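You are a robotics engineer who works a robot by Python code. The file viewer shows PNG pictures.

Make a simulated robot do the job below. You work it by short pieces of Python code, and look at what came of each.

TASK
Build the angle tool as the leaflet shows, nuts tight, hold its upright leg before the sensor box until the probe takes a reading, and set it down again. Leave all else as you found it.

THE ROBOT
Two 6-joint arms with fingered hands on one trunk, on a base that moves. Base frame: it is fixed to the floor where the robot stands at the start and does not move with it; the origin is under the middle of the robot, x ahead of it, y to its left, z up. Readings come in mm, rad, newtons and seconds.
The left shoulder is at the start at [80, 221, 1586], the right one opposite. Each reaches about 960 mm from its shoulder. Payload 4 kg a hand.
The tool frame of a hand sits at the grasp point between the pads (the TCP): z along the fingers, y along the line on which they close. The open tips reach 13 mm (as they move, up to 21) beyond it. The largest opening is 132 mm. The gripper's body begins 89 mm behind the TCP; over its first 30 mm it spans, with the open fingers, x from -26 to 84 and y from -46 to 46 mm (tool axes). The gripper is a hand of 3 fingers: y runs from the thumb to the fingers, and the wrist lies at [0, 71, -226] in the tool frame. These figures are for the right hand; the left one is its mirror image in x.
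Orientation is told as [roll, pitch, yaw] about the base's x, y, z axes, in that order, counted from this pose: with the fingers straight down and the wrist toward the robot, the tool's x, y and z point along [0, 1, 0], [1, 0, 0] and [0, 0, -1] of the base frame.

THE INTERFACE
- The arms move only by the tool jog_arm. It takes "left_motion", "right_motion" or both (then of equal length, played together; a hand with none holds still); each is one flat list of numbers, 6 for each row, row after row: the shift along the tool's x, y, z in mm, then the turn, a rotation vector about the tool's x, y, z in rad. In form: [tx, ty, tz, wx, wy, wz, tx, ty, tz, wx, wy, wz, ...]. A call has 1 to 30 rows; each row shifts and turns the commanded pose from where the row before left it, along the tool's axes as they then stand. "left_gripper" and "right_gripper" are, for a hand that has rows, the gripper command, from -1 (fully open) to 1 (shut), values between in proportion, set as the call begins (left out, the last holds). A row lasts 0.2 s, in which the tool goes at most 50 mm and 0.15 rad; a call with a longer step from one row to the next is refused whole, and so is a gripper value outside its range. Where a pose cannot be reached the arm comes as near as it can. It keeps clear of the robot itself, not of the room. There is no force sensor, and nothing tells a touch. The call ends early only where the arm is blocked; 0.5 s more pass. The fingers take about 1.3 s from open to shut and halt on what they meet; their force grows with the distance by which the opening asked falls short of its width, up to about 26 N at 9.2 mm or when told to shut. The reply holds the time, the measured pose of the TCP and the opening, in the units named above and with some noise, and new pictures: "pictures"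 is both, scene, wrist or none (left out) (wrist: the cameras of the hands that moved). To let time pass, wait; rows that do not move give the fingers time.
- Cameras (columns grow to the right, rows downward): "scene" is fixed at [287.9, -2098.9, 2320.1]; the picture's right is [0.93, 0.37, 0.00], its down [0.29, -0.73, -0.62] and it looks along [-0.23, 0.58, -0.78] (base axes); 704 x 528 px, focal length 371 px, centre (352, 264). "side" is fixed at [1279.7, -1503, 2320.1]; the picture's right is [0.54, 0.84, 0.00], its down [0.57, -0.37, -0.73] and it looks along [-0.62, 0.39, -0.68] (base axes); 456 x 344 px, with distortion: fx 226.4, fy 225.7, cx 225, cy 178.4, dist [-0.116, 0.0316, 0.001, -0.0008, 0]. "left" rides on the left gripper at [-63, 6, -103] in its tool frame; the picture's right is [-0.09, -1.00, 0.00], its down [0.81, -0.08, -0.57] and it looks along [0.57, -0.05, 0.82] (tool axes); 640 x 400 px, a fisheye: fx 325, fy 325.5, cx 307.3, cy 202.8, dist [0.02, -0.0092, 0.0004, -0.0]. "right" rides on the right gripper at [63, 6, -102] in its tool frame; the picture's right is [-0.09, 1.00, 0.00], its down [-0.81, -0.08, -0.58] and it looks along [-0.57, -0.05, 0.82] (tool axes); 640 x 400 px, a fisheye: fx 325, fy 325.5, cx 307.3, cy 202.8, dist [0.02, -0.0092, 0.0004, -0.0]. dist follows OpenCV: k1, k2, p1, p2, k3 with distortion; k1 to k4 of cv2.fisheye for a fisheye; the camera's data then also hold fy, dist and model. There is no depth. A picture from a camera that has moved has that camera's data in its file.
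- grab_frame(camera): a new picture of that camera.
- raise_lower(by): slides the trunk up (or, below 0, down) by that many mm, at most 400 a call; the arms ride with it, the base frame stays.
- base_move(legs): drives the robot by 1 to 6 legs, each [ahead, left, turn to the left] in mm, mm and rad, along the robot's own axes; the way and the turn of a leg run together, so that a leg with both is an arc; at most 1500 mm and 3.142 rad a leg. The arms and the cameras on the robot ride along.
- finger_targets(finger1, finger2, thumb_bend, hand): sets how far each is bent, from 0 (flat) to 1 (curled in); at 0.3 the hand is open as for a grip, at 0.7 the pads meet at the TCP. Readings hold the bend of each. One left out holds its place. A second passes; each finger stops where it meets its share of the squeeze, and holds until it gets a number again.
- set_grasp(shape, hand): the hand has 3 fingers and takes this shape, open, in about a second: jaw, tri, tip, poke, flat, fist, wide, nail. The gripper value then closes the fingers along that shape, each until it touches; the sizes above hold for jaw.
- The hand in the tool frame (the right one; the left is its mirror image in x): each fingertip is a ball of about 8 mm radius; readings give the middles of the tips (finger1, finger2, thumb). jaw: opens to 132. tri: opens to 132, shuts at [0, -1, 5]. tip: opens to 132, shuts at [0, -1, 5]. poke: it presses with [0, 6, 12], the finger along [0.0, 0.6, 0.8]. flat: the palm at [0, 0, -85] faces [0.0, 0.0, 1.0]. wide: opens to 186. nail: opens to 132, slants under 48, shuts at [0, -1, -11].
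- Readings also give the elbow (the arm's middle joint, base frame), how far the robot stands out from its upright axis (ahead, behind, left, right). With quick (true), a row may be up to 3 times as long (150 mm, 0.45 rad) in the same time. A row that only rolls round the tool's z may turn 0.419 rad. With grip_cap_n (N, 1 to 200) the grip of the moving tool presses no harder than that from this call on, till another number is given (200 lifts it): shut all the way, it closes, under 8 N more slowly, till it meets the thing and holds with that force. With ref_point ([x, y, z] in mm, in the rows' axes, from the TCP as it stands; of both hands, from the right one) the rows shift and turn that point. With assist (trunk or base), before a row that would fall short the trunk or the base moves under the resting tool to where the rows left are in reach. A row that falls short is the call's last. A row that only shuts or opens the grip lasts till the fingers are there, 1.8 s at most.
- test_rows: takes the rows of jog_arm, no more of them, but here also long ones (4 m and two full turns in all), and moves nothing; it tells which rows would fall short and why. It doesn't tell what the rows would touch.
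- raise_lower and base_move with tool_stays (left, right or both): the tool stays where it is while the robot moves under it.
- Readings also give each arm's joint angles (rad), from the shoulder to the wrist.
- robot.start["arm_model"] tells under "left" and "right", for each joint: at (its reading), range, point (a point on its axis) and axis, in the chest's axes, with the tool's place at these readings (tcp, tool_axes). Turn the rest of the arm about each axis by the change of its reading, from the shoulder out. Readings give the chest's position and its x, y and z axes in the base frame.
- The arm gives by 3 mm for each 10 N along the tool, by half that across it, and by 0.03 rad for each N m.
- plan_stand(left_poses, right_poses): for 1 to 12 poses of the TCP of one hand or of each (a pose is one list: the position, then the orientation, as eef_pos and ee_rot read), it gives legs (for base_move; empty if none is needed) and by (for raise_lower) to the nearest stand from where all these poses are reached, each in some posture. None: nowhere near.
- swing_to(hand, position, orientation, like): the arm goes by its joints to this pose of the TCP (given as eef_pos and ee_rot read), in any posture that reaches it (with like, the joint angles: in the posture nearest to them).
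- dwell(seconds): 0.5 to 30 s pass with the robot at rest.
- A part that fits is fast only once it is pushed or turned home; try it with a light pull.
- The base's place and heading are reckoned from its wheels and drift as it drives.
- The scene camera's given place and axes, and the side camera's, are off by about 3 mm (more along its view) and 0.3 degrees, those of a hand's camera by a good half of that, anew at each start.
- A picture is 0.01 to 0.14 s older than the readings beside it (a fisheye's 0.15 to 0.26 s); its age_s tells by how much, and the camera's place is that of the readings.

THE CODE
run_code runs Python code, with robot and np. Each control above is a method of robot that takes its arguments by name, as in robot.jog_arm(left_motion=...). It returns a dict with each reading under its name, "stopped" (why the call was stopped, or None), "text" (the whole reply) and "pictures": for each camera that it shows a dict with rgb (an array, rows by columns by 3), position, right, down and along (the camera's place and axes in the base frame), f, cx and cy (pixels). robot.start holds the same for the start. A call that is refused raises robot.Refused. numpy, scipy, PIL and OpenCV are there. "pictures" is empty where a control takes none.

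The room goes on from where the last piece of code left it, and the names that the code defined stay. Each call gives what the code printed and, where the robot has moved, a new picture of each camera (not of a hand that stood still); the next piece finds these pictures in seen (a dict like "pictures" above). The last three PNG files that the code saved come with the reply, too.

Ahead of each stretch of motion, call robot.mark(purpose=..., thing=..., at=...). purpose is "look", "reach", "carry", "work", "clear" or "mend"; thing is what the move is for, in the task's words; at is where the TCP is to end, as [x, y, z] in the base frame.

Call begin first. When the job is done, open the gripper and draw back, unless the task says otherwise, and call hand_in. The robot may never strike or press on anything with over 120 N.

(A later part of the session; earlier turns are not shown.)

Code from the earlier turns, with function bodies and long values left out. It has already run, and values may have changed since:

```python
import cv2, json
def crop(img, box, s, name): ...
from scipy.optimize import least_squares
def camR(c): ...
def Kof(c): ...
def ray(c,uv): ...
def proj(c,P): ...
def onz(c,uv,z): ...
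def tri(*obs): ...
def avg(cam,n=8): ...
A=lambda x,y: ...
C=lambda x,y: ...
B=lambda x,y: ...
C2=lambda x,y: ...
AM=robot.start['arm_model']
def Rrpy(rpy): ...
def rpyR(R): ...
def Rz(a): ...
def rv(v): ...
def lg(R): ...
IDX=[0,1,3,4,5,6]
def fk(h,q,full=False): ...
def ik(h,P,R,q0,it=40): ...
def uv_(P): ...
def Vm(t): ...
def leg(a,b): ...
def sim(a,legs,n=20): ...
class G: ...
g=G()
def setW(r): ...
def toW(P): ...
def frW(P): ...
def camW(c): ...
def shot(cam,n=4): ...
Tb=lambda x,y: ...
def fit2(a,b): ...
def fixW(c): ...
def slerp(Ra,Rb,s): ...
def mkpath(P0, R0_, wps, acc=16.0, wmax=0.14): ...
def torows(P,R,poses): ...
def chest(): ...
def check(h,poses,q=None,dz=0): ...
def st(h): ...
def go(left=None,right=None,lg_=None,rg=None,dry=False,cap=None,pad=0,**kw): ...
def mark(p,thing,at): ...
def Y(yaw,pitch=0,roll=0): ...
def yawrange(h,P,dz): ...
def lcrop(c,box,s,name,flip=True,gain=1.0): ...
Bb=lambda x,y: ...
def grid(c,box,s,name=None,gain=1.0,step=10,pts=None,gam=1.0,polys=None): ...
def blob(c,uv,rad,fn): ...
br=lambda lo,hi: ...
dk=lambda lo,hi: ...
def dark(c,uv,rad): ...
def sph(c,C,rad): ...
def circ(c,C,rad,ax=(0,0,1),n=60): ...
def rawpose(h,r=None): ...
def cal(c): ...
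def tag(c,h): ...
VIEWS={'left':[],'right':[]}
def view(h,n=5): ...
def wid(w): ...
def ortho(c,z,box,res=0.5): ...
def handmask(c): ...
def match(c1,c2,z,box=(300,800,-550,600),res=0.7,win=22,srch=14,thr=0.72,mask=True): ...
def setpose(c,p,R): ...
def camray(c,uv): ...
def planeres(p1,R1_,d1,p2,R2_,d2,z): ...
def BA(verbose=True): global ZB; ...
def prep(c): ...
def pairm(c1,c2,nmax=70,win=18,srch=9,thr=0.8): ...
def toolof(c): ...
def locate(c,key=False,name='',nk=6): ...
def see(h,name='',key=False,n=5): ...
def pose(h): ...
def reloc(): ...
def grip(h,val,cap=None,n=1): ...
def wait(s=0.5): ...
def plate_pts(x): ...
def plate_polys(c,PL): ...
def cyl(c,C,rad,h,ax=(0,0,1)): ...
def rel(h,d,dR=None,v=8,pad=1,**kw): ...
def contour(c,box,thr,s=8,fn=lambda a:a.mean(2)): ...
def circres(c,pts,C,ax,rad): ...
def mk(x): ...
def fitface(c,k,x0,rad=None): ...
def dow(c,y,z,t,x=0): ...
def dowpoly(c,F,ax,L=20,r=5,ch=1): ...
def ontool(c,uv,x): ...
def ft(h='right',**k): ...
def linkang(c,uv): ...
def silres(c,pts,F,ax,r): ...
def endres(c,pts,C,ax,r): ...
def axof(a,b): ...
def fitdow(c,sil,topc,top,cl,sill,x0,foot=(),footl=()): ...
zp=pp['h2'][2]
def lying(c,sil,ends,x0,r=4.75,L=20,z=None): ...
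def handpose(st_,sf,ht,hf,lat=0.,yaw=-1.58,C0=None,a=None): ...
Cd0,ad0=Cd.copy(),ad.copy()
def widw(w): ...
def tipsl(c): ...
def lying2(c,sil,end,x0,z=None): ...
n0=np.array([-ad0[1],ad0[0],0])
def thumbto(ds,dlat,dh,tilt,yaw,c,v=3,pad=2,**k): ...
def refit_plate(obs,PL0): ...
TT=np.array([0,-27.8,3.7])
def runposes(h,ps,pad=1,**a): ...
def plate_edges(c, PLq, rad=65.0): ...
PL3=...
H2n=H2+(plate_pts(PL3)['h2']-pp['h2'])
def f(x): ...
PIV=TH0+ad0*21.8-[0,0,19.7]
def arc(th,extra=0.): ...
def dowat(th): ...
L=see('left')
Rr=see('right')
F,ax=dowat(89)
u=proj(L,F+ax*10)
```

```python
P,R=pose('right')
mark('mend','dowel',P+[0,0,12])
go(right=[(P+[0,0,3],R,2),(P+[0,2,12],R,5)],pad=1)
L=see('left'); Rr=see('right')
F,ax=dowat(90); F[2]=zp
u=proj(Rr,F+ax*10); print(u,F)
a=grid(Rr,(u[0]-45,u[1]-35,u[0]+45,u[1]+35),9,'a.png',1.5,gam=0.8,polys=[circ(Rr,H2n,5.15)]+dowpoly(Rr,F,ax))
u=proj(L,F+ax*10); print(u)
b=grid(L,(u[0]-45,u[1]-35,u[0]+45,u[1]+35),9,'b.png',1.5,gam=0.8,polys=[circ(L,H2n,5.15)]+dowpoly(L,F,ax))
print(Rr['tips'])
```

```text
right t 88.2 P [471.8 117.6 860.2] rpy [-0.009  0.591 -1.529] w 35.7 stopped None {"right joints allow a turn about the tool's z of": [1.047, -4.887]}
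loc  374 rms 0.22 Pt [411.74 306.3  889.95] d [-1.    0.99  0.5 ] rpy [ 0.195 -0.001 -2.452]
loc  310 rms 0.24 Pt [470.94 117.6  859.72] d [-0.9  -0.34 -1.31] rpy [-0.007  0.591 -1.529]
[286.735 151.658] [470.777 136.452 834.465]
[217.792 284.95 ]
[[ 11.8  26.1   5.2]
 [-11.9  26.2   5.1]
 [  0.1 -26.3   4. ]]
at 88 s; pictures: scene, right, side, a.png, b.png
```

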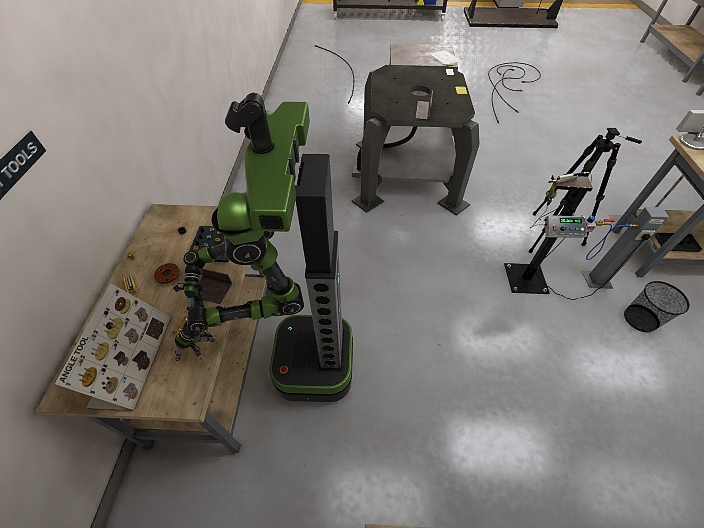

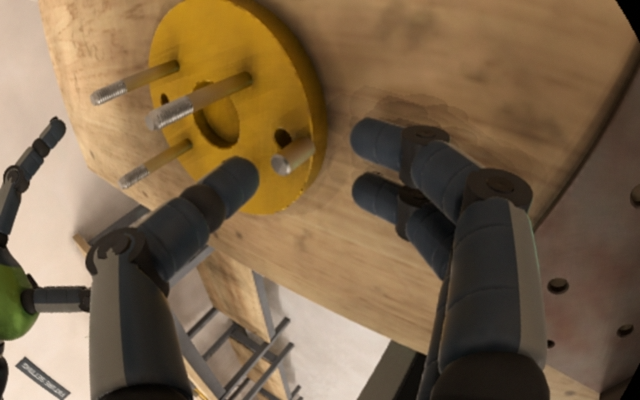

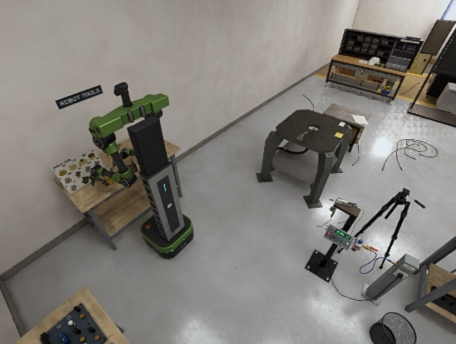

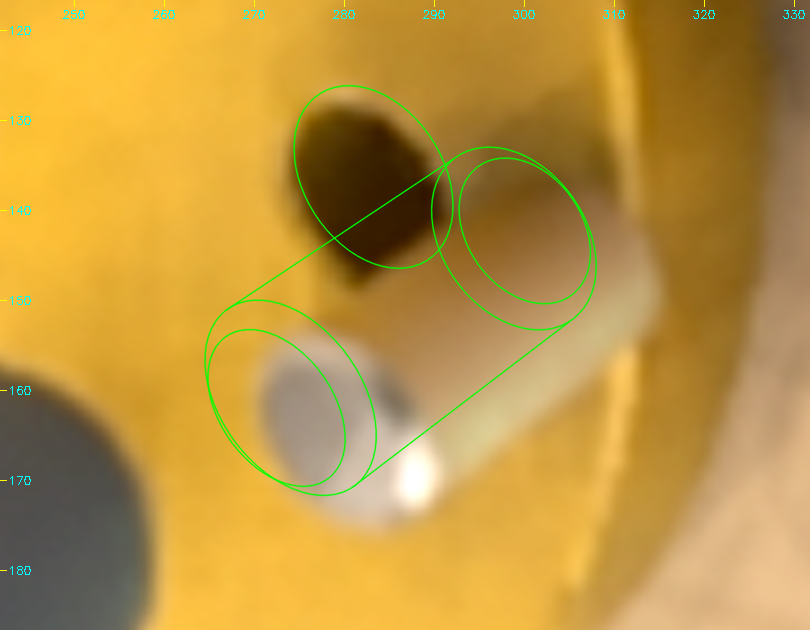

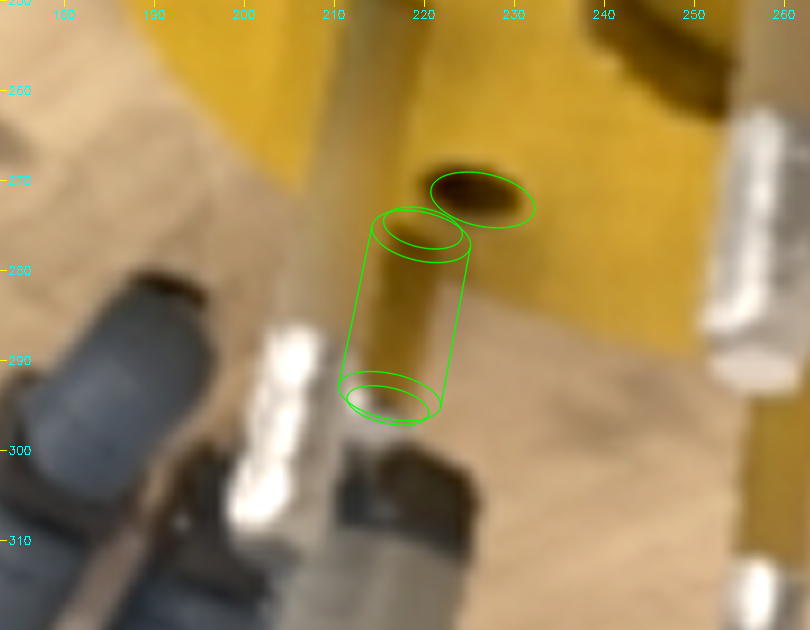

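```python
T1=onz(Rr,(277.2,164.4),zp+20); print(T1)
print(tri((Rr,(277.2,164.4)),(L,(215.2,297.3))))
Z=np.array([0,0,1.])
def edgefit(c,polyfn,x0,scale,w=3.0,iters=4,mask=None,chan=None,verbose=True,sig=0.6):
    """polyfn(x)->(pts Nx2, normals Nx2, sign N); finds strongest colour edge along normals"""
    im=cv2.GaussianBlur(c['rgb'].astype(np.float32),(0,0),sig); x=np.array(x0,float)
    from scipy.ndimage import map_coordinates
    for it in range(iters):
        p,n=polyfn(x); t=np.arange(-w,w+.01,0.25); S=p[:,None,:]+t[None,:,None]*n[:,None,:]
        v=np.stack([map_coordinates(im[...,k],[S[...,1],S[...,0]],order=1) for k in range(3)],-1)
        if chan is not None: gr=np.gradient(v@np.array(chan,float),axis=1); gr=np.maximum(gr,0)
        else: gr=np.linalg.norm(np.gradient(v,axis=1),axis=2)
        wt=gr**3*np.exp(-(t/w)**2); off=(wt*t).sum(1)/np.maximum(wt.sum(1),1e-9); stg=gr.max(1); q=p+off[:,None]*n
        ww=np.minimum(stg/np.percentile(stg,70),1)
        if mask is not None: ww=ww*mask(q)
        s=least_squares(lambda y:ww*((polyfn(y)[0]-q)*n).sum(1),x,loss='soft_l1',f_scale=0.3,x_scale=scale); x=s.x; w=max(1.5,w*0.75)
    if verbose: print('edgefit',x.round(2),'rms',np.sqrt(np.mean(s.fun**2)).round(2))
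    return x
def nrm(p):
    t=np.gradient(p,axis=0); t/=np.linalg.norm(t,axis=1)[:,None]+1e-12; n=np.c_[t[:,1],-t[:,0]]
    if ((p-p.mean(0))*n).sum()<0: n=-n
    return n
def fitcirc(c,C,r,freeR=False,**k):
    def pf(x): p=circ(c,[x[0],x[1],C[2]],x[2] if freeR else r); return p,nrm(p)
    x=edgefit(c,pf,[C[0],C[1],r] if freeR else C[:2],1.,**k); return np.array([x[0],x[1],C[2]]),(x[2] if freeR else r)
hR,r1=fitcirc(Rr,H2n+[-0.9,0,0],5.1,True,chan=(1,1,0),w=2.5); hL,r2=fitcirc(L,H2n+[-0.9,0,0],5.1,True,chan=(1,1,0),w=2.5)
F=np.array([T1[0],T1[1],zp])
u=proj(Rr,F+Z*10)
a=grid(Rr,(u[0]-45,u[1]-35,u[0]+45,u[1]+35),9,'a.png',1.5,gam=0.8,polys=[circ(Rr,hR,r1)]+dowpoly(Rr,F,Z))
u=proj(L,F+Z*10)
b=grid(L,(u[0]-45,u[1]-35,u[0]+45,u[1]+35),9,'b.png',1.5,gam=0.8,polys=[circ(L,hL,r2)]+dowpoly(L,F,Z))
```

```text
[470.302 133.945 854.465]
(array([471.557, 133.303, 855.407]), [0.6, 0.6])
edgefit [470.98 146.66   4.81] rms 0.28
edgefit [470.3  146.36   4.7 ] rms 0.05
at 88 s; pictures: a.png, b.png
```

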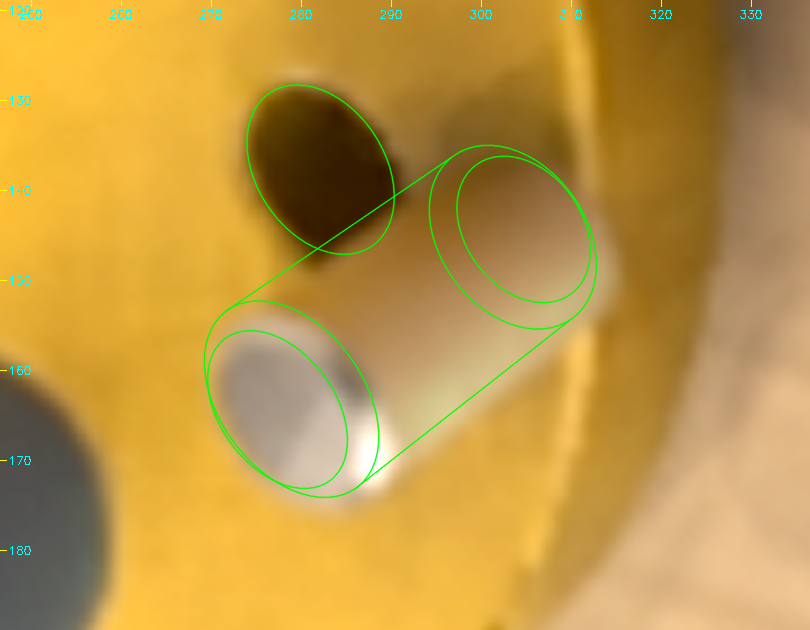

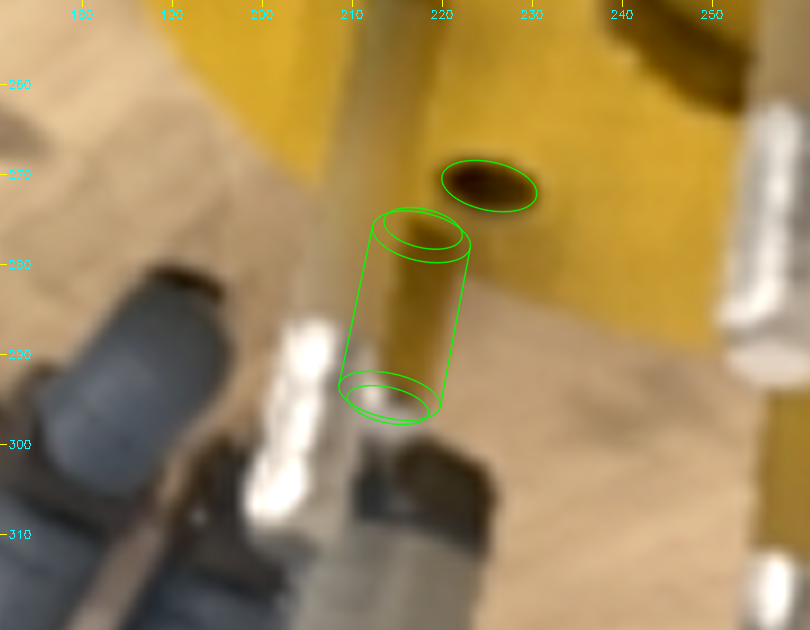

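```python
D1=np.array([470.1,133.3,zp]); HR=np.array([470.7,146.5,zp])
Rg=Y(-1.70)@rv([-0.045,0,0])
off=np.array([6.2,0.4,4.6])
Pg=D1+[0,0,16.5]-Rg@off; print(Pg)
mark('mend','dowel',Pg)
go(right=[(Pg+[0,0,13],Rg,14,6),(Pg,Rg,5)],rg=widw(27),cap=15,pad=2)
Rr=see('right'); L=see('left')
print(Rr['tips'], Rr['Rt'].T@(D1+[0,0,16.5]-Rr['Pt']))
u=proj(Rr,D1+Z*10)
tp=[Rr['Pt']+Rr['Rt']@t for t in Rr['tips']]
a=grid(Rr,(u[0]-70,u[1]-55,u[0]+70,u[1]+55),6,'a.png',1.5,gam=0.8,polys=[circ(Rr,HR,5)]+dowpoly(Rr,D1,Z)+[sph(Rr,t,r) for t,r in zip(tp,(7.5,7.5,8.5))])
u=proj(L,D1+Z*10)
b=grid(L,(u[0]-45,u[1]-35,u[0]+45,u[1]+35),9,'b.png',1.5,gam=0.8,polys=[circ(L,HR,5)]+dowpoly(L,D1,Z)+[sph(L,t,r) for t,r in zip(tp,(7.5,7.5,8.5))])
```

```text
[464.03  134.7   855.542]
right t 90.1 P [463.8 135.4 856.4] rpy [ 0.001 -0.047 -1.703] w 28.0 stopped None {"right joints allow a turn about the tool's z of": [0.524, -5.411]}
loc  273 rms 0.25 Pt [463.63 135.67 856.72] d [ 0.01 -0.04 -0.16] rpy [ 0.001 -0.046 -1.704]
loc  376 rms 0.20 Pt [411.78 306.49 889.82] d [-0.93  0.97  0.46] rpy [ 0.196 -0.001 -2.452]
[[ 11.5  20.8   4.8]
 [-11.7  20.9   5.4]
 [ -0.9 -23.    3.7]] [6.719 1.228 5.821]
at 90 s; pictures: scene, right, side, a.png, b.png
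```

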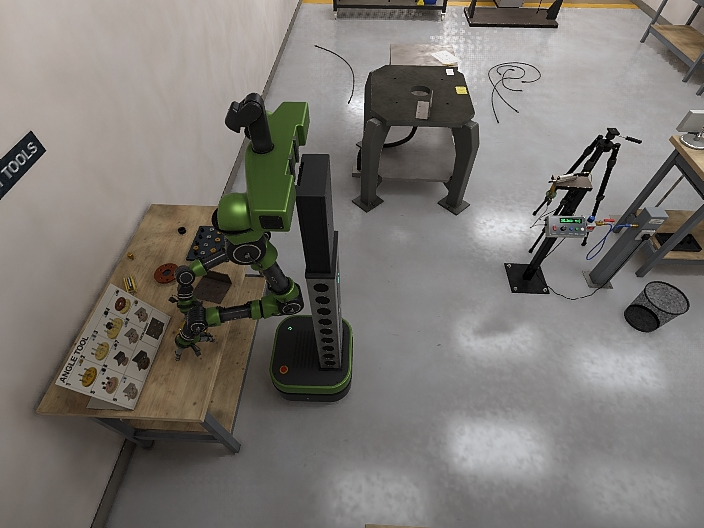

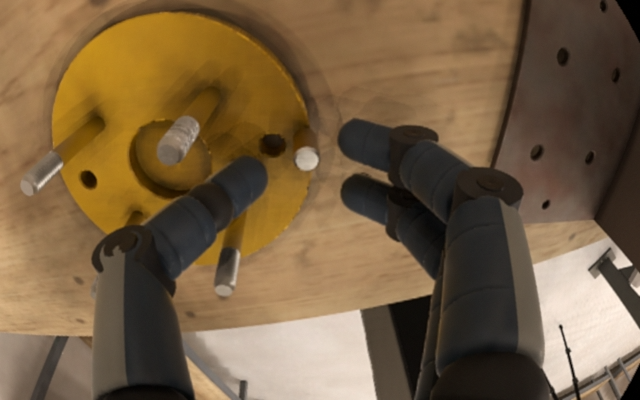

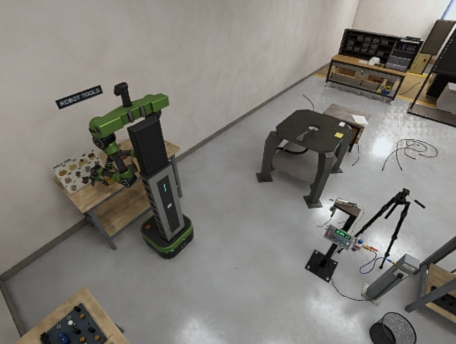

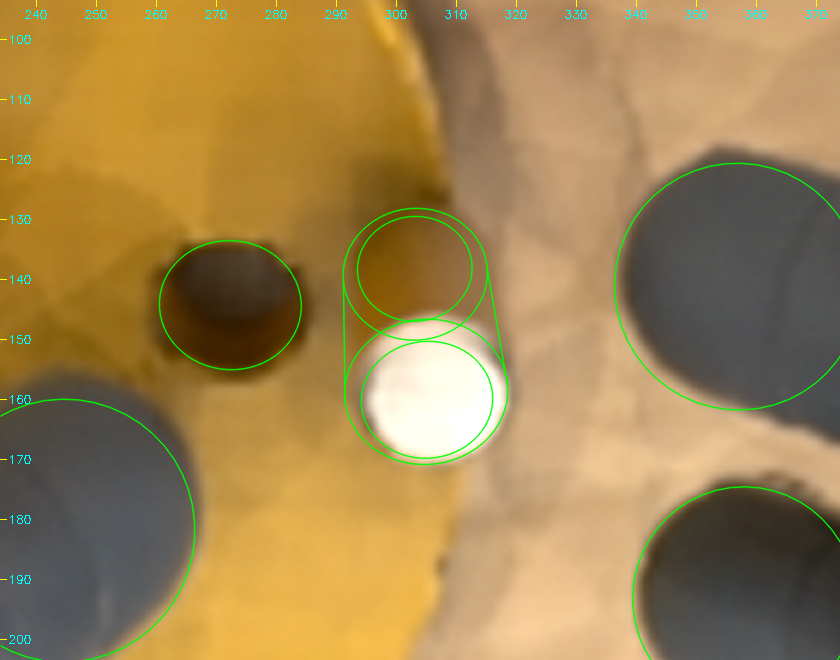

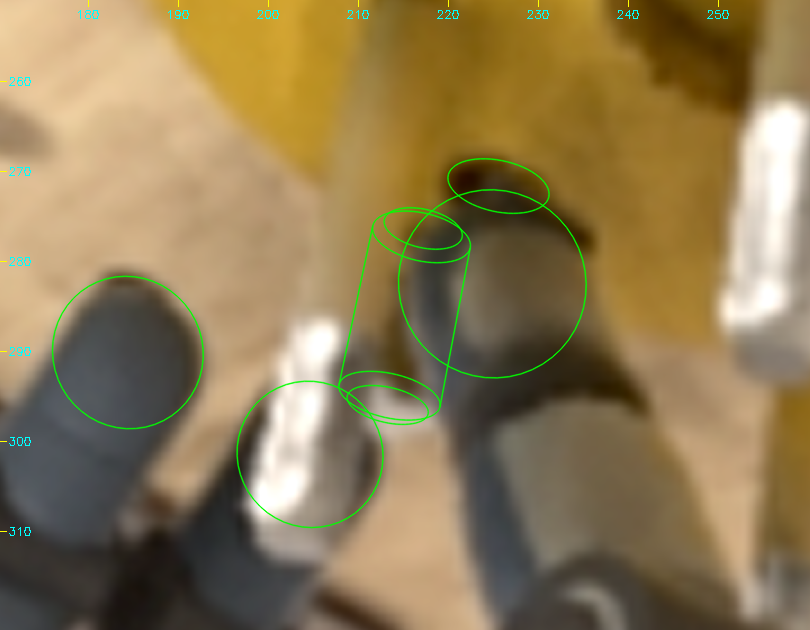

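```python
rel('right',Rr['Rt']@np.array([0.8,1.4,1.3]),pad=2)
Rr=see('right')
top=onz(Rr,blob(Rr,(296,148,322,174))[:2] if False else (306,159),zp+20)
print(Rr['tips'], Rr['Rt'].T@(D1+[0.3,-0.3,16.5]-Rr['Pt']))
u=proj(Rr,D1+Z*10)
tp=[Rr['Pt']+Rr['Rt']@t for t in Rr['tips']]
a=grid(Rr,(u[0]-70,u[1]-55,u[0]+70,u[1]+55),6,'a.png',1.2,gam=0.8,polys=[circ(Rr,HR,5)]+dowpoly(Rr,D1+[0.3,-0.3,0],Z)+[sph(Rr,t,r) for t,r in zip(tp,(7.5,7.5,8.5))])
```

```text
right t 90.9 P [465.5 133.8 854. ] rpy [ 0.003 -0.044 -1.703] w 28.0 stopped None {"right joints allow a turn about the tool's z of": [0.524, -5.411]}
loc  263 rms 0.24 Pt [464.65 134.41 854.16] d [-1.14  0.31 -0.32] rpy [ 0.002 -0.045 -1.704]
[[ 11.5  20.8   4.8]
 [-11.7  20.9   5.4]
 [ -0.9 -23.    3.7]] [5.885 0.487 3.227]
at 91 s; pictures: scene, side, a.png
```

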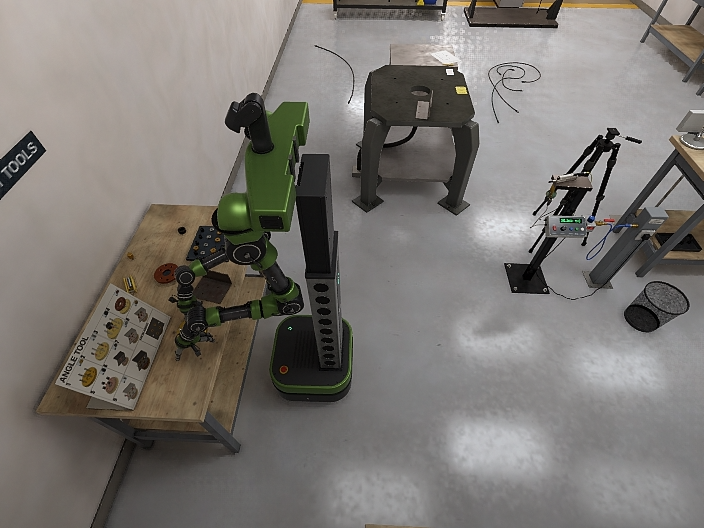

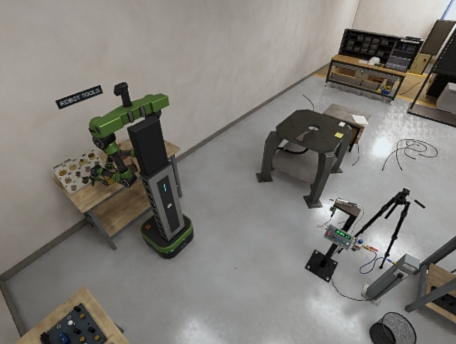

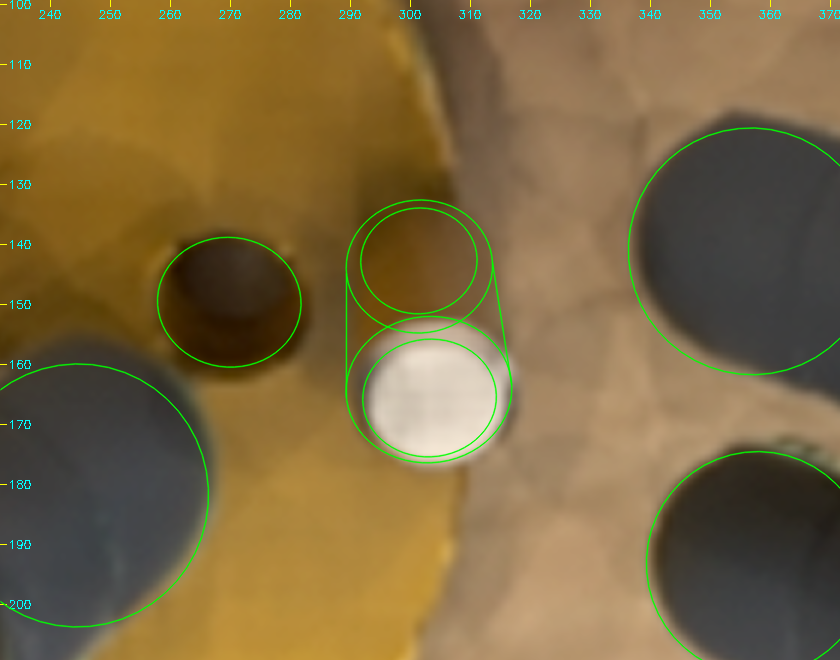

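```python
grip('right',1,cap=7)
wait(0.5)
Rr=see('right')
print(Rr['tips'])
u=proj(Rr,D1+Z*10)
tp=[Rr['Pt']+Rr['Rt']@t for t in Rr['tips']]
a=grid(Rr,(u[0]-70,u[1]-55,u[0]+70,u[1]+55),6,'a.png',1.2,gam=0.8,polys=[circ(Rr,HR,5)]+dowpoly(Rr,D1+[0.3,-0.3,0],Z)+[sph(Rr,t,r) for t,r in zip(tp,(7.5,7.5,8.5))])
```

```text
right t 92.8 P [465.2 133.6 854.1] rpy [ 0.002 -0.044 -1.703] w 3.9 stopped None {"right joints allow a turn about the tool's z of": [0.524, -5.411]}
[[11.9, 9.0, 5.9], [-11.8, 5.9, 3.5], [0.1, -11.0, 2.6]] [0.69, 0.71, 0.68]
loc  267 rms 0.25 Pt [464.41 134.13 854.34] d [-1.    0.25 -0.23] rpy [ 0.002 -0.044 -1.704]
[[ 11.4   8.7   4.5]
 [-11.8   3.5   2.4]
 [  0.3  -9.7   3.5]]
at 93 s; pictures: scene, right, side, a.png
```

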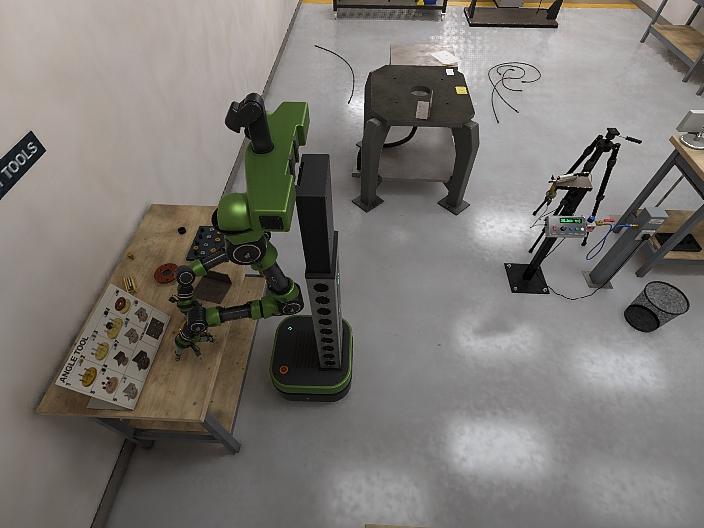

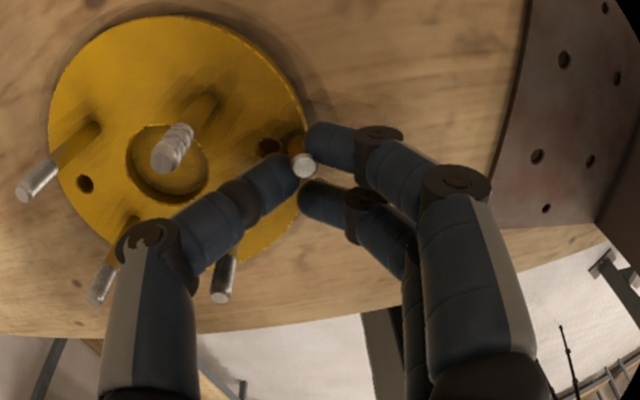

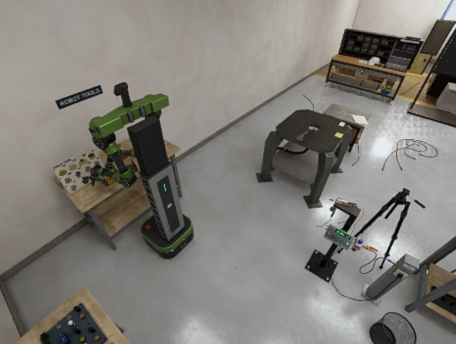

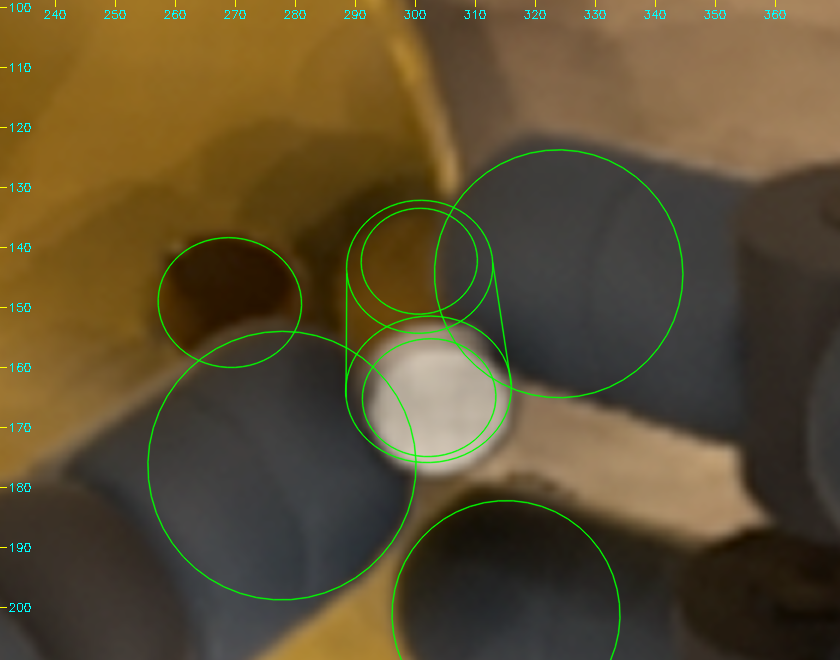

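```python
hR,r1=fitcirc(VIEWS['right'][-2],HR,5.2,True,chan=(1,1,0),w=2.5)
t0,r0=fitcirc(VIEWS['right'][-2],D1+[0.3,-0.3,20],4.3,True,chan=(-1,-1,-1),w=2.5)
t1,r0=fitcirc(Rr,D1+[0.3,-0.3,20],4.3,True,chan=(-1,-1,-1),w=2.5)
d=hR-t1; d[2]=0; print(d)
Tloc=Rr['Rt'].T@(t1-Rr['Pt']); print('top in tool',Tloc)
P,R=pose('right')
mark('carry','dowel',P+d+[0,0,-4])
go(right=[(P+[0,0,3],R,3,1.5),(P+d+[0,0,3],R,5)],pad=2)
Rr=see('right'); L=see('left')
t2=Rr['Pt']+Rr['Rt']@Tloc; print(t2,hR)
u=proj(Rr,t2-Z*10)
a=grid(Rr,(u[0]-45,u[1]-35,u[0]+45,u[1]+35),9,'a.png',1.5,gam=0.7,polys=[(circ(Rr,hR,5.2),(255,0,0))]+dowpoly(Rr,t2-20*Z,Z))
b=grid(Rr,(u[0]-45,u[1]-35,u[0]+45,u[1]+35),9,'b.png',1.8,gam=0.7)
print(Rr['tips'])
```

```text
edgefit [470.25 146.38   5.49] rms 0.28
edgefit [469.93 132.67   4.05] rms 0.07
edgefit [469.55 132.61   4.18] rms 0.17
[ 0.706 13.766  0.   ]
top in tool [ 5.292  0.825 -0.075]
right t 94.6 P [464.6 148.6 857.6] rpy [-0.001 -0.045 -1.704] w 4.0 stopped None {"right joints allow a turn about the tool's z of": [0.524, -1.92]}
loc  315 rms 0.31 Pt [464.99 148.06 857.83] d [ 1.12 -1.13 -0.14] rpy [ 0.001 -0.046 -1.704]
loc  375 rms 0.22 Pt [411.8  306.65 889.75] d [-0.97  0.96  0.47] rpy [ 0.196 -0.001 -2.452]
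[470.124 146.54  857.947] [470.252 146.38  834.465]
[[ 11.4   8.7   4.5]
 [-11.8   3.5   2.4]
 [  0.3  -9.7   3.5]]
at 95 s; pictures: scene, right, side, a.png, b.png
```

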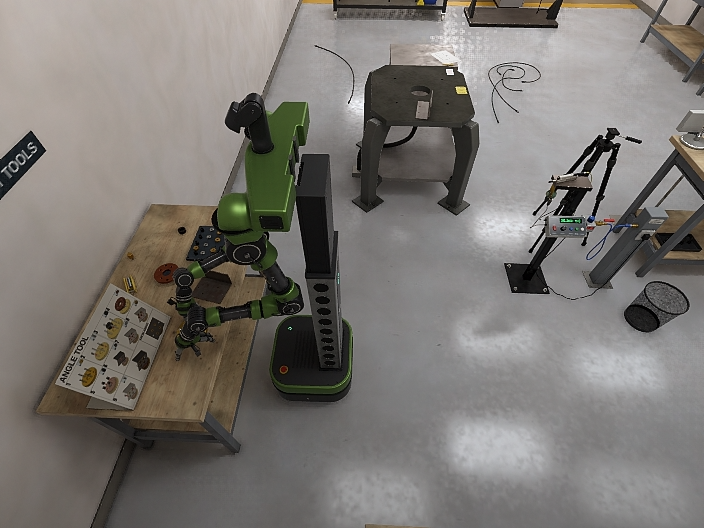

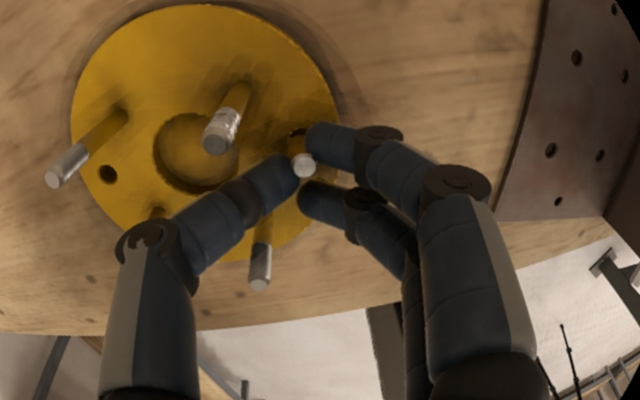

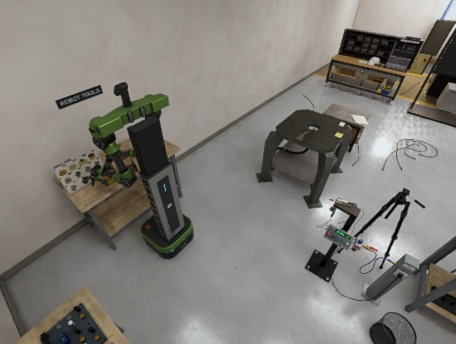

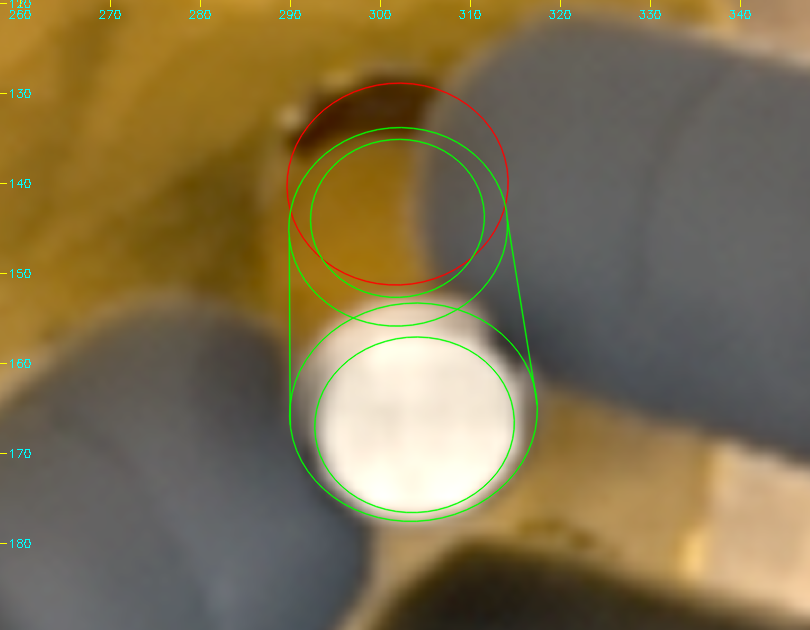

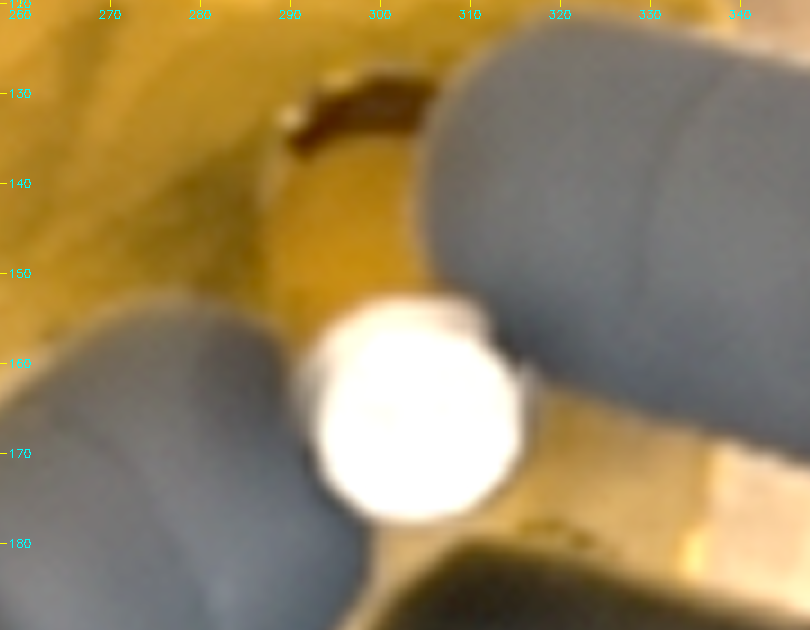

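```python
P,R=pose('right')
go(right=[(P+R@np.array([0.3,0.3,0])+[0,0,-7.8],R,2.5)],pad=2)
Rr=see('right'); L=see('left')
t2=Rr['Pt']+Rr['Rt']@Tloc; print(t2,hR)
u=proj(Rr,t2-Z*10)
a=grid(Rr,(u[0]-45,u[1]-35,u[0]+45,u[1]+35),9,'a.png',1.5,gam=0.7,polys=[(circ(Rr,hR,5.2),(255,0,0))]+dowpoly(Rr,t2-20*Z,Z))
print(Rr['tips'])
```

```text
right t 95.9 P [466.8 148.  850. ] rpy [ 0.001 -0.044 -1.702] w 3.2 stopped None {"right joints allow a turn about the tool's z of": [0.524, -1.745]}
loc  274 rms 0.27 Pt [466.17 147.81 849.9 ] d [-0.33 -0.62 -0.38] rpy [ 0.002 -0.045 -1.704]
loc  373 rms 0.22 Pt [411.6  306.55 889.81] d [-1.04  0.93  0.54] rpy [ 0.196 -0.001 -2.452]
[471.31  146.297 850.024] [470.252 146.38  834.465]
[[ 11.4   8.7   4.5]
 [-11.8   3.5   2.4]
 [ -0.8 -10.2   3.7]]
at 96 s; pictures: scene, right, side, a.png
```

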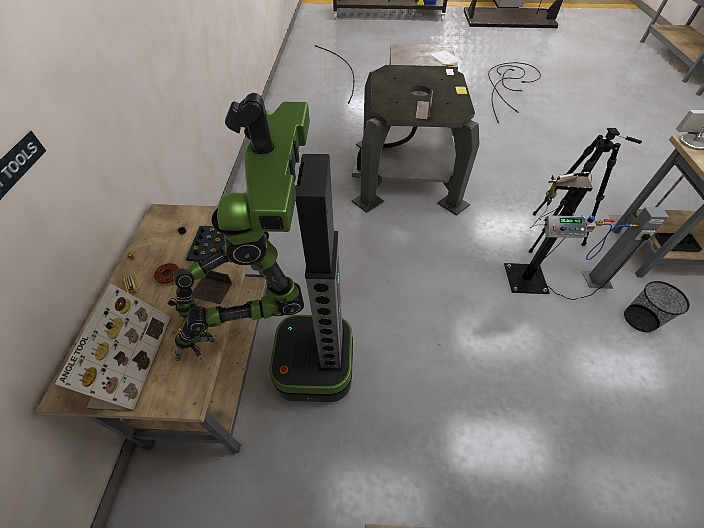

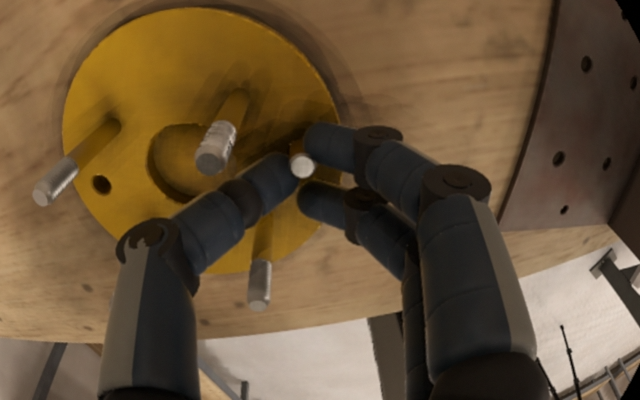

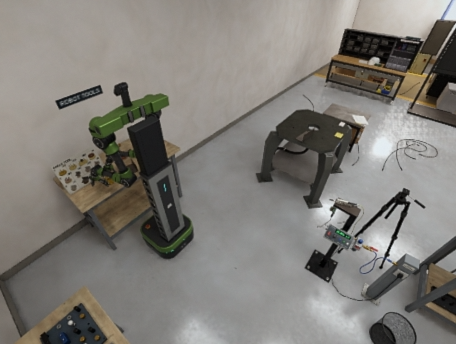

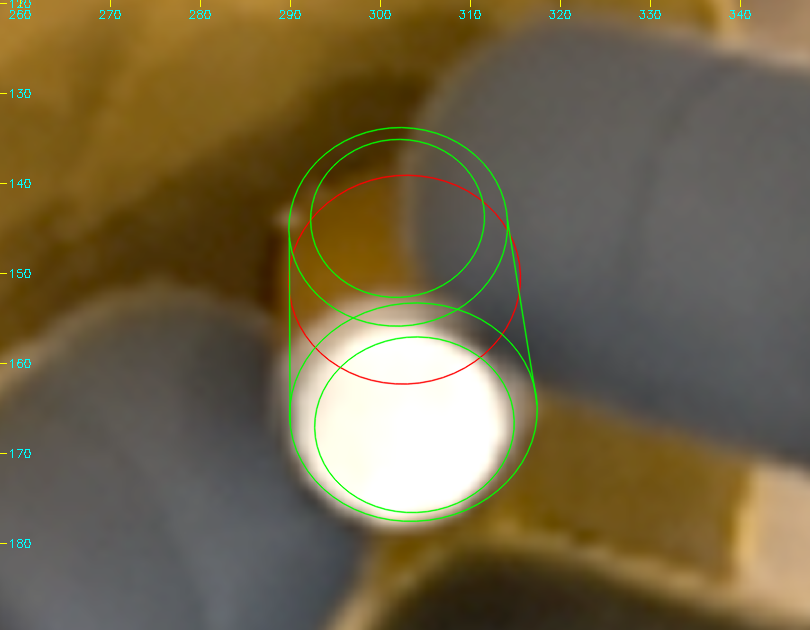

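```python
mark('clear','dowel',pose('right')[0])
grip('right',widw(24),cap=15,n=2)
wait(0.5)
Rr=see('right'); L=see('left')
u=proj(Rr,hR+Z*5)
a=grid(Rr,(u[0]-45,u[1]-35,u[0]+45,u[1]+35),9,'a.png',1.2,gam=0.7,polys=[(circ(Rr,hR,5.2),(255,0,0))]+[circ(Rr,hR+Z*h,4) for h in (10,15.5)])
u=proj(L,hR+Z*5)
a=grid(L,(u[0]-45,u[1]-35,u[0]+45,u[1]+35),9,'b.png',1.5,gam=0.7,polys=[(circ(L,hR,5.2),(255,0,0))]+[circ(L,hR+Z*h,4) for h in (10,15.5)])
```

```text
right t 97.8 P [466.4 148.2 850.5] rpy [ 0.003 -0.041 -1.704] w 26.8 stopped None {"right joints allow a turn about the tool's z of": [0.524, -1.745]}
[[12.8, 20.0, 4.9], [-12.5, 19.6, 4.4], [-0.9, -25.0, 4.5]] [0.63, 0.63, 0.61]
loc  280 rms 0.29 Pt [466.25 149.34 850.69] d [-0.24  0.24  0.27] rpy [ 0.003 -0.04  -1.704]
loc  374 rms 0.21 Pt [411.68 306.75 889.72] d [-0.93  0.91  0.44] rpy [ 0.196 -0.002 -2.452]
at 98 s; pictures: scene, right, side, a.png, b.png
```

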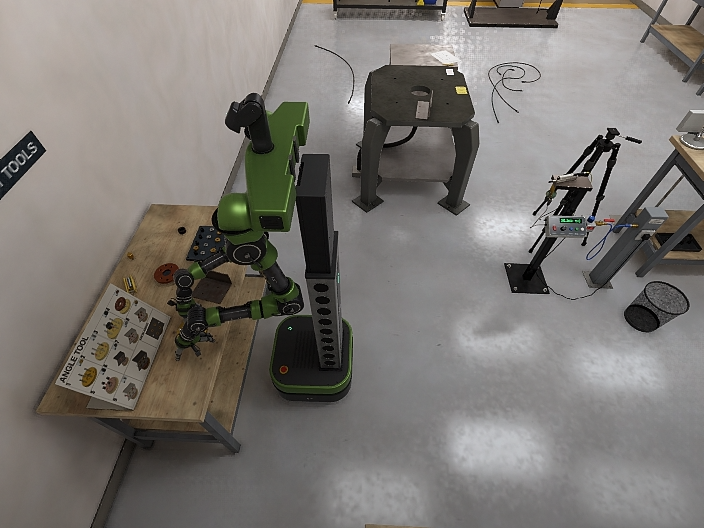

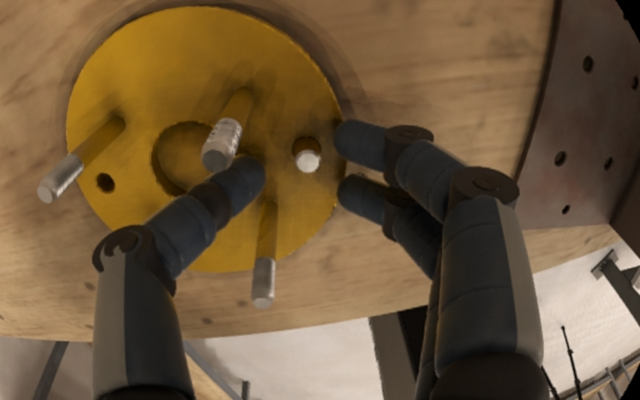

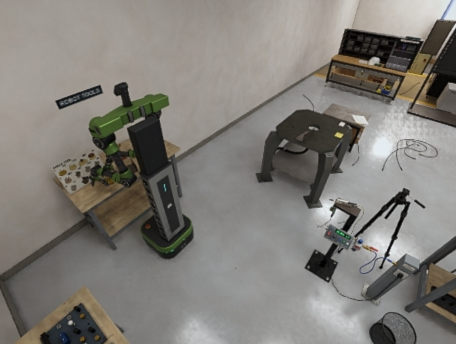

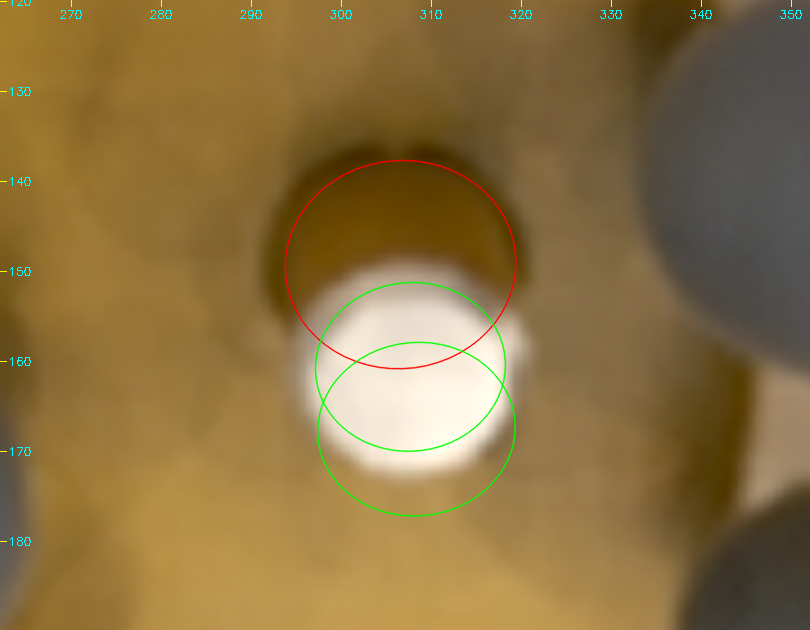

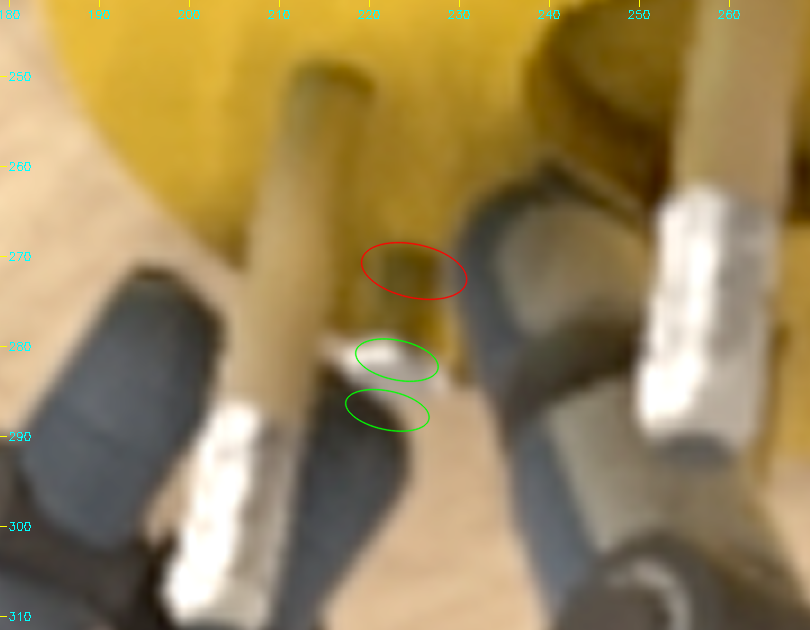

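```python
am=robot.start['arm_model']
for h in ('right',):
    print(am[h])
print(chest(), g.r['right_joint angles'], g.r['left_joint angles'])
print({k:v for k,v in g.r.items() if k not in ('pictures','text')})
```

```text
{'at': [0.14469, 0.72588, 0.0, 0.60703, -0.10297, -2.02179, -0.15638], 'range': [[-1.8675, 1.8675], [-1.15192, 2.16421], [0.0, 0.0], [0.03491, 2.56563], [-2.86234, 2.86234], [-2.00713, 2.00713], [-3.00197, 3.00197]], 'point': [[74.7, -222.1, 103.8], [75.0, -222.0, 0.2], [149.2, -232.7, -83.7], [350.2, -261.8, -254.2], [446.8, -275.9, -316.6], [670.6, -308.4, -370.7], [625.9, -308.4, -424.6]], 'axis': [[0.0031, 0.0008, -1.0], [-0.1443, -0.9895, -0.0012], [0.0, 0.0, 0.0], [-0.1443, -0.9895, -0.0012], [0.9624, -0.14, -0.2328], [-0.1198, -0.9879, 0.0987], [-0.6389, 0.0006, -0.7693]], 'slides': [False, False, False, False, False, False, False], 'tcp': [601.1, -308.2, -596.7], 'tool_axes': [[0.0, 1.0, 0.0008], [1.0, 0.0, 0.0051], [0.0051, 0.0008, -1.0]]}
(array([   3.398,    0.562, 1475.1  ]), array([[ 1.   ,  0.004,  0.001],
       [-0.004,  1.   ,  0.001],
       [-0.001, -0.001,  1.   ]])) [-0.691, 0.298, 0.0, 1.237, 0.494, -1.073, 2.253] [0.304, -0.335, 0.0, 2.019, -0.129, -0.976, -2.648]
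{'stopped': None, 'time': 98.3, 'left_eef_pos': [-602.5, -1682.9, 888.5], 'left_ee_rot': [0.194, -0.004, 0.976], 'left_grip_width': 131.7, 'left_shape': 'jaw', 'left_bend': [0.3, 0.3, 0.3], 'left_fingertips': [[-12.1, 74.2, 5.6], [12.3, 73.6, 4.6], [-0.4, -74.9, 3.7]], 'left_joint angles': [0.304, -0.335, 0.0, 2.019, -0.129, -0.976, -2.648], 'left_elbow': [-236.8, -1458.3, 1110.1], 'right_eef_pos': [-701.7, -1547.0, 849.7], 'right_ee_rot': [0.002, -0.041, 1.727], 'right_grip_width': 25.0, 'right_shape': 'wide', 'right_bend': [0.63, 0.63, 0.62], 'right_fingertips': [[12.8, 20.0, 4.9], [-12.5, 19.6, 4.4], [-0.1, -23.0, 5.5]], 'right_joint angles': [-0.691, 0.298, 0.0, 1.237, 0.494, -1.073, 2.253], 'right_elbow': [-521.9, -1202.8, 1128.3], 'trunk travel left (down, up)': [-729.0, 111.0], 'robot x, y, heading': [-295.2, -1272.5, -2.855], 'stands out': [554.0, 290.0, 397.0, 320.0], 'chest position': [-298.4, -1273.9, 1475.1], 'chest axes': [[-0.9604, -0.2785, -0.0013], [0.2785, -0.9604, -0.001], [-0.001, -0.0013, 1.0]]}
at 98 s; pictures: none, as the robot has not moved
```

```python
def ikall(h,P,R,dz=0,sh=(0,0)):
    c,Rc=chest(); c=c+[sh[0],sh[1],dz]; out=[]
    Pc=Rc.T@(np.array(P,float)-c); Rcc=Rc.T@R
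    m=AM[h]; rg=np.array(m['range'])
    sg=1 if h=='right' else -1
    for q5,q6 in ((0,-1.3),(0,1.0)):
      for q7 in (-2.2,0,2.2):
        q,e,mm=ik(h,Pc,Rcc,[0,0.3,0,1.2,q5,q6,q7],it=30)
        if e<1e-3:
            q=(q+np.pi)%(2*np.pi)-np.pi
            mm=np.minimum(q[IDX]-rg[IDX,0],rg[IDX,1]-q[IDX]).min()
            if not any(np.abs(q-o[0]).max()<0.05 for o in out): out.append((q,mm))
            break
    return out
def ymap(h,P,dz=0,sh=(0,0),ys=np.arange(-3.125,3.2,0.25),tilt=0):
    s=''
    for y in ys:
        o=[(q,min(m,q[3]-0.25)) for q,m in ikall(h,P,Y(y,tilt),dz,sh) if q[5]<0 and q[3]>0]
        b=max([m for q,m in o],default=-9)
        s+='#' if b>0.1 else ('+' if b>0 else '.')
    return s
import time; t=time.time()
print('            ','-3  -2  -1   0   1   2   3')
for dz in (110,50,0,-60,-130):
    print('dz',dz)
    for nm,h,P in (('R plate','right',(476,194,870)),('L plate','left',(476,194,870)),('R tray','right',(490,-330,850)),('L tray','left',(440,-299,850))):
        print('%-12s'%nm,ymap(h,P,dz))
print(time.time()-t)
```

```text
-3  -2  -1   0   1   2   3
dz 110
R plate      +##.###...................
L plate      +##########+++###########.
R tray       ########################.#
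L tray       ..........................
dz 50
R plate      ###.######.............###
L plate      .########+......+########.
R tray       #########+....+#########.#
L tray       .....................++...
dz 0
R plate      ###.########.........#####
L plate      .#######.........+#######.
R tray       #######+........+#######.#
L tray       #.................###.####
dz -60
R plate      ###.########++++.+++######
L plate      .######...........+######.
R tray       ######+..........+######.#
L tray       ###............+#####.####
dz -130
R plate      ###.+######..........+####
L plate      .#####.............+####+.
R tray       #####+............+#####.#
L tray       #####........+#######.####
34.381874322891235
at 98 s; pictures: none, as the robot has not moved
```

```python
P,R=pose('right')
hR=np.array([470.3,146.6,zp])
Pp=hR+[0,0,11.4+9.7]-R@np.array([-0.2,-23.8,4.5]); print(Pp)
mark('work','dowel',Pp-[0,0,7])
go(right=[(np.r_[P[:2],Pp[2]+4],R,9,5),(Pp+[0,0,4],R,9,2),(Pp-[0,0,7],R,3)],pad=2)
Rr=see('right'); L=see('left'); print(Rr['tips'])
u=proj(L,hR+Z*5)
a=grid(L,(u[0]-45,u[1]-35,u[0]+45,u[1]+35),9,'b.png',1.5,gam=0.7,polys=[(circ(L,hR,5.2),(255,0,0))]+[circ(L,hR+Z*h,4) for h in (11.4,)])
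```

```text
[467.355 123.185 861.022]
right t 100.9 P [468.9 124.7 861.5] rpy [ 0.004 -0.028 -1.703] w 23.9 stopped None {"right joints allow a turn about the tool's z of": [0.524, -5.411]}
loc  259 rms 0.26 Pt [468.6  124.49 860.38] d [-0.01 -0.76 -2.02] rpy [ 0.005 -0.028 -1.703]
loc  374 rms 0.24 Pt [411.15 306.44 889.91] d [-1.04 -0.8   0.76] rpy [ 0.196 -0.001 -2.452]
[[ 12.8  20.    4.9]
 [-12.5  19.6   4.4]
 [ -1.2 -18.3   3.2]]
at 101 s; pictures: scene, right, side, b.png
```

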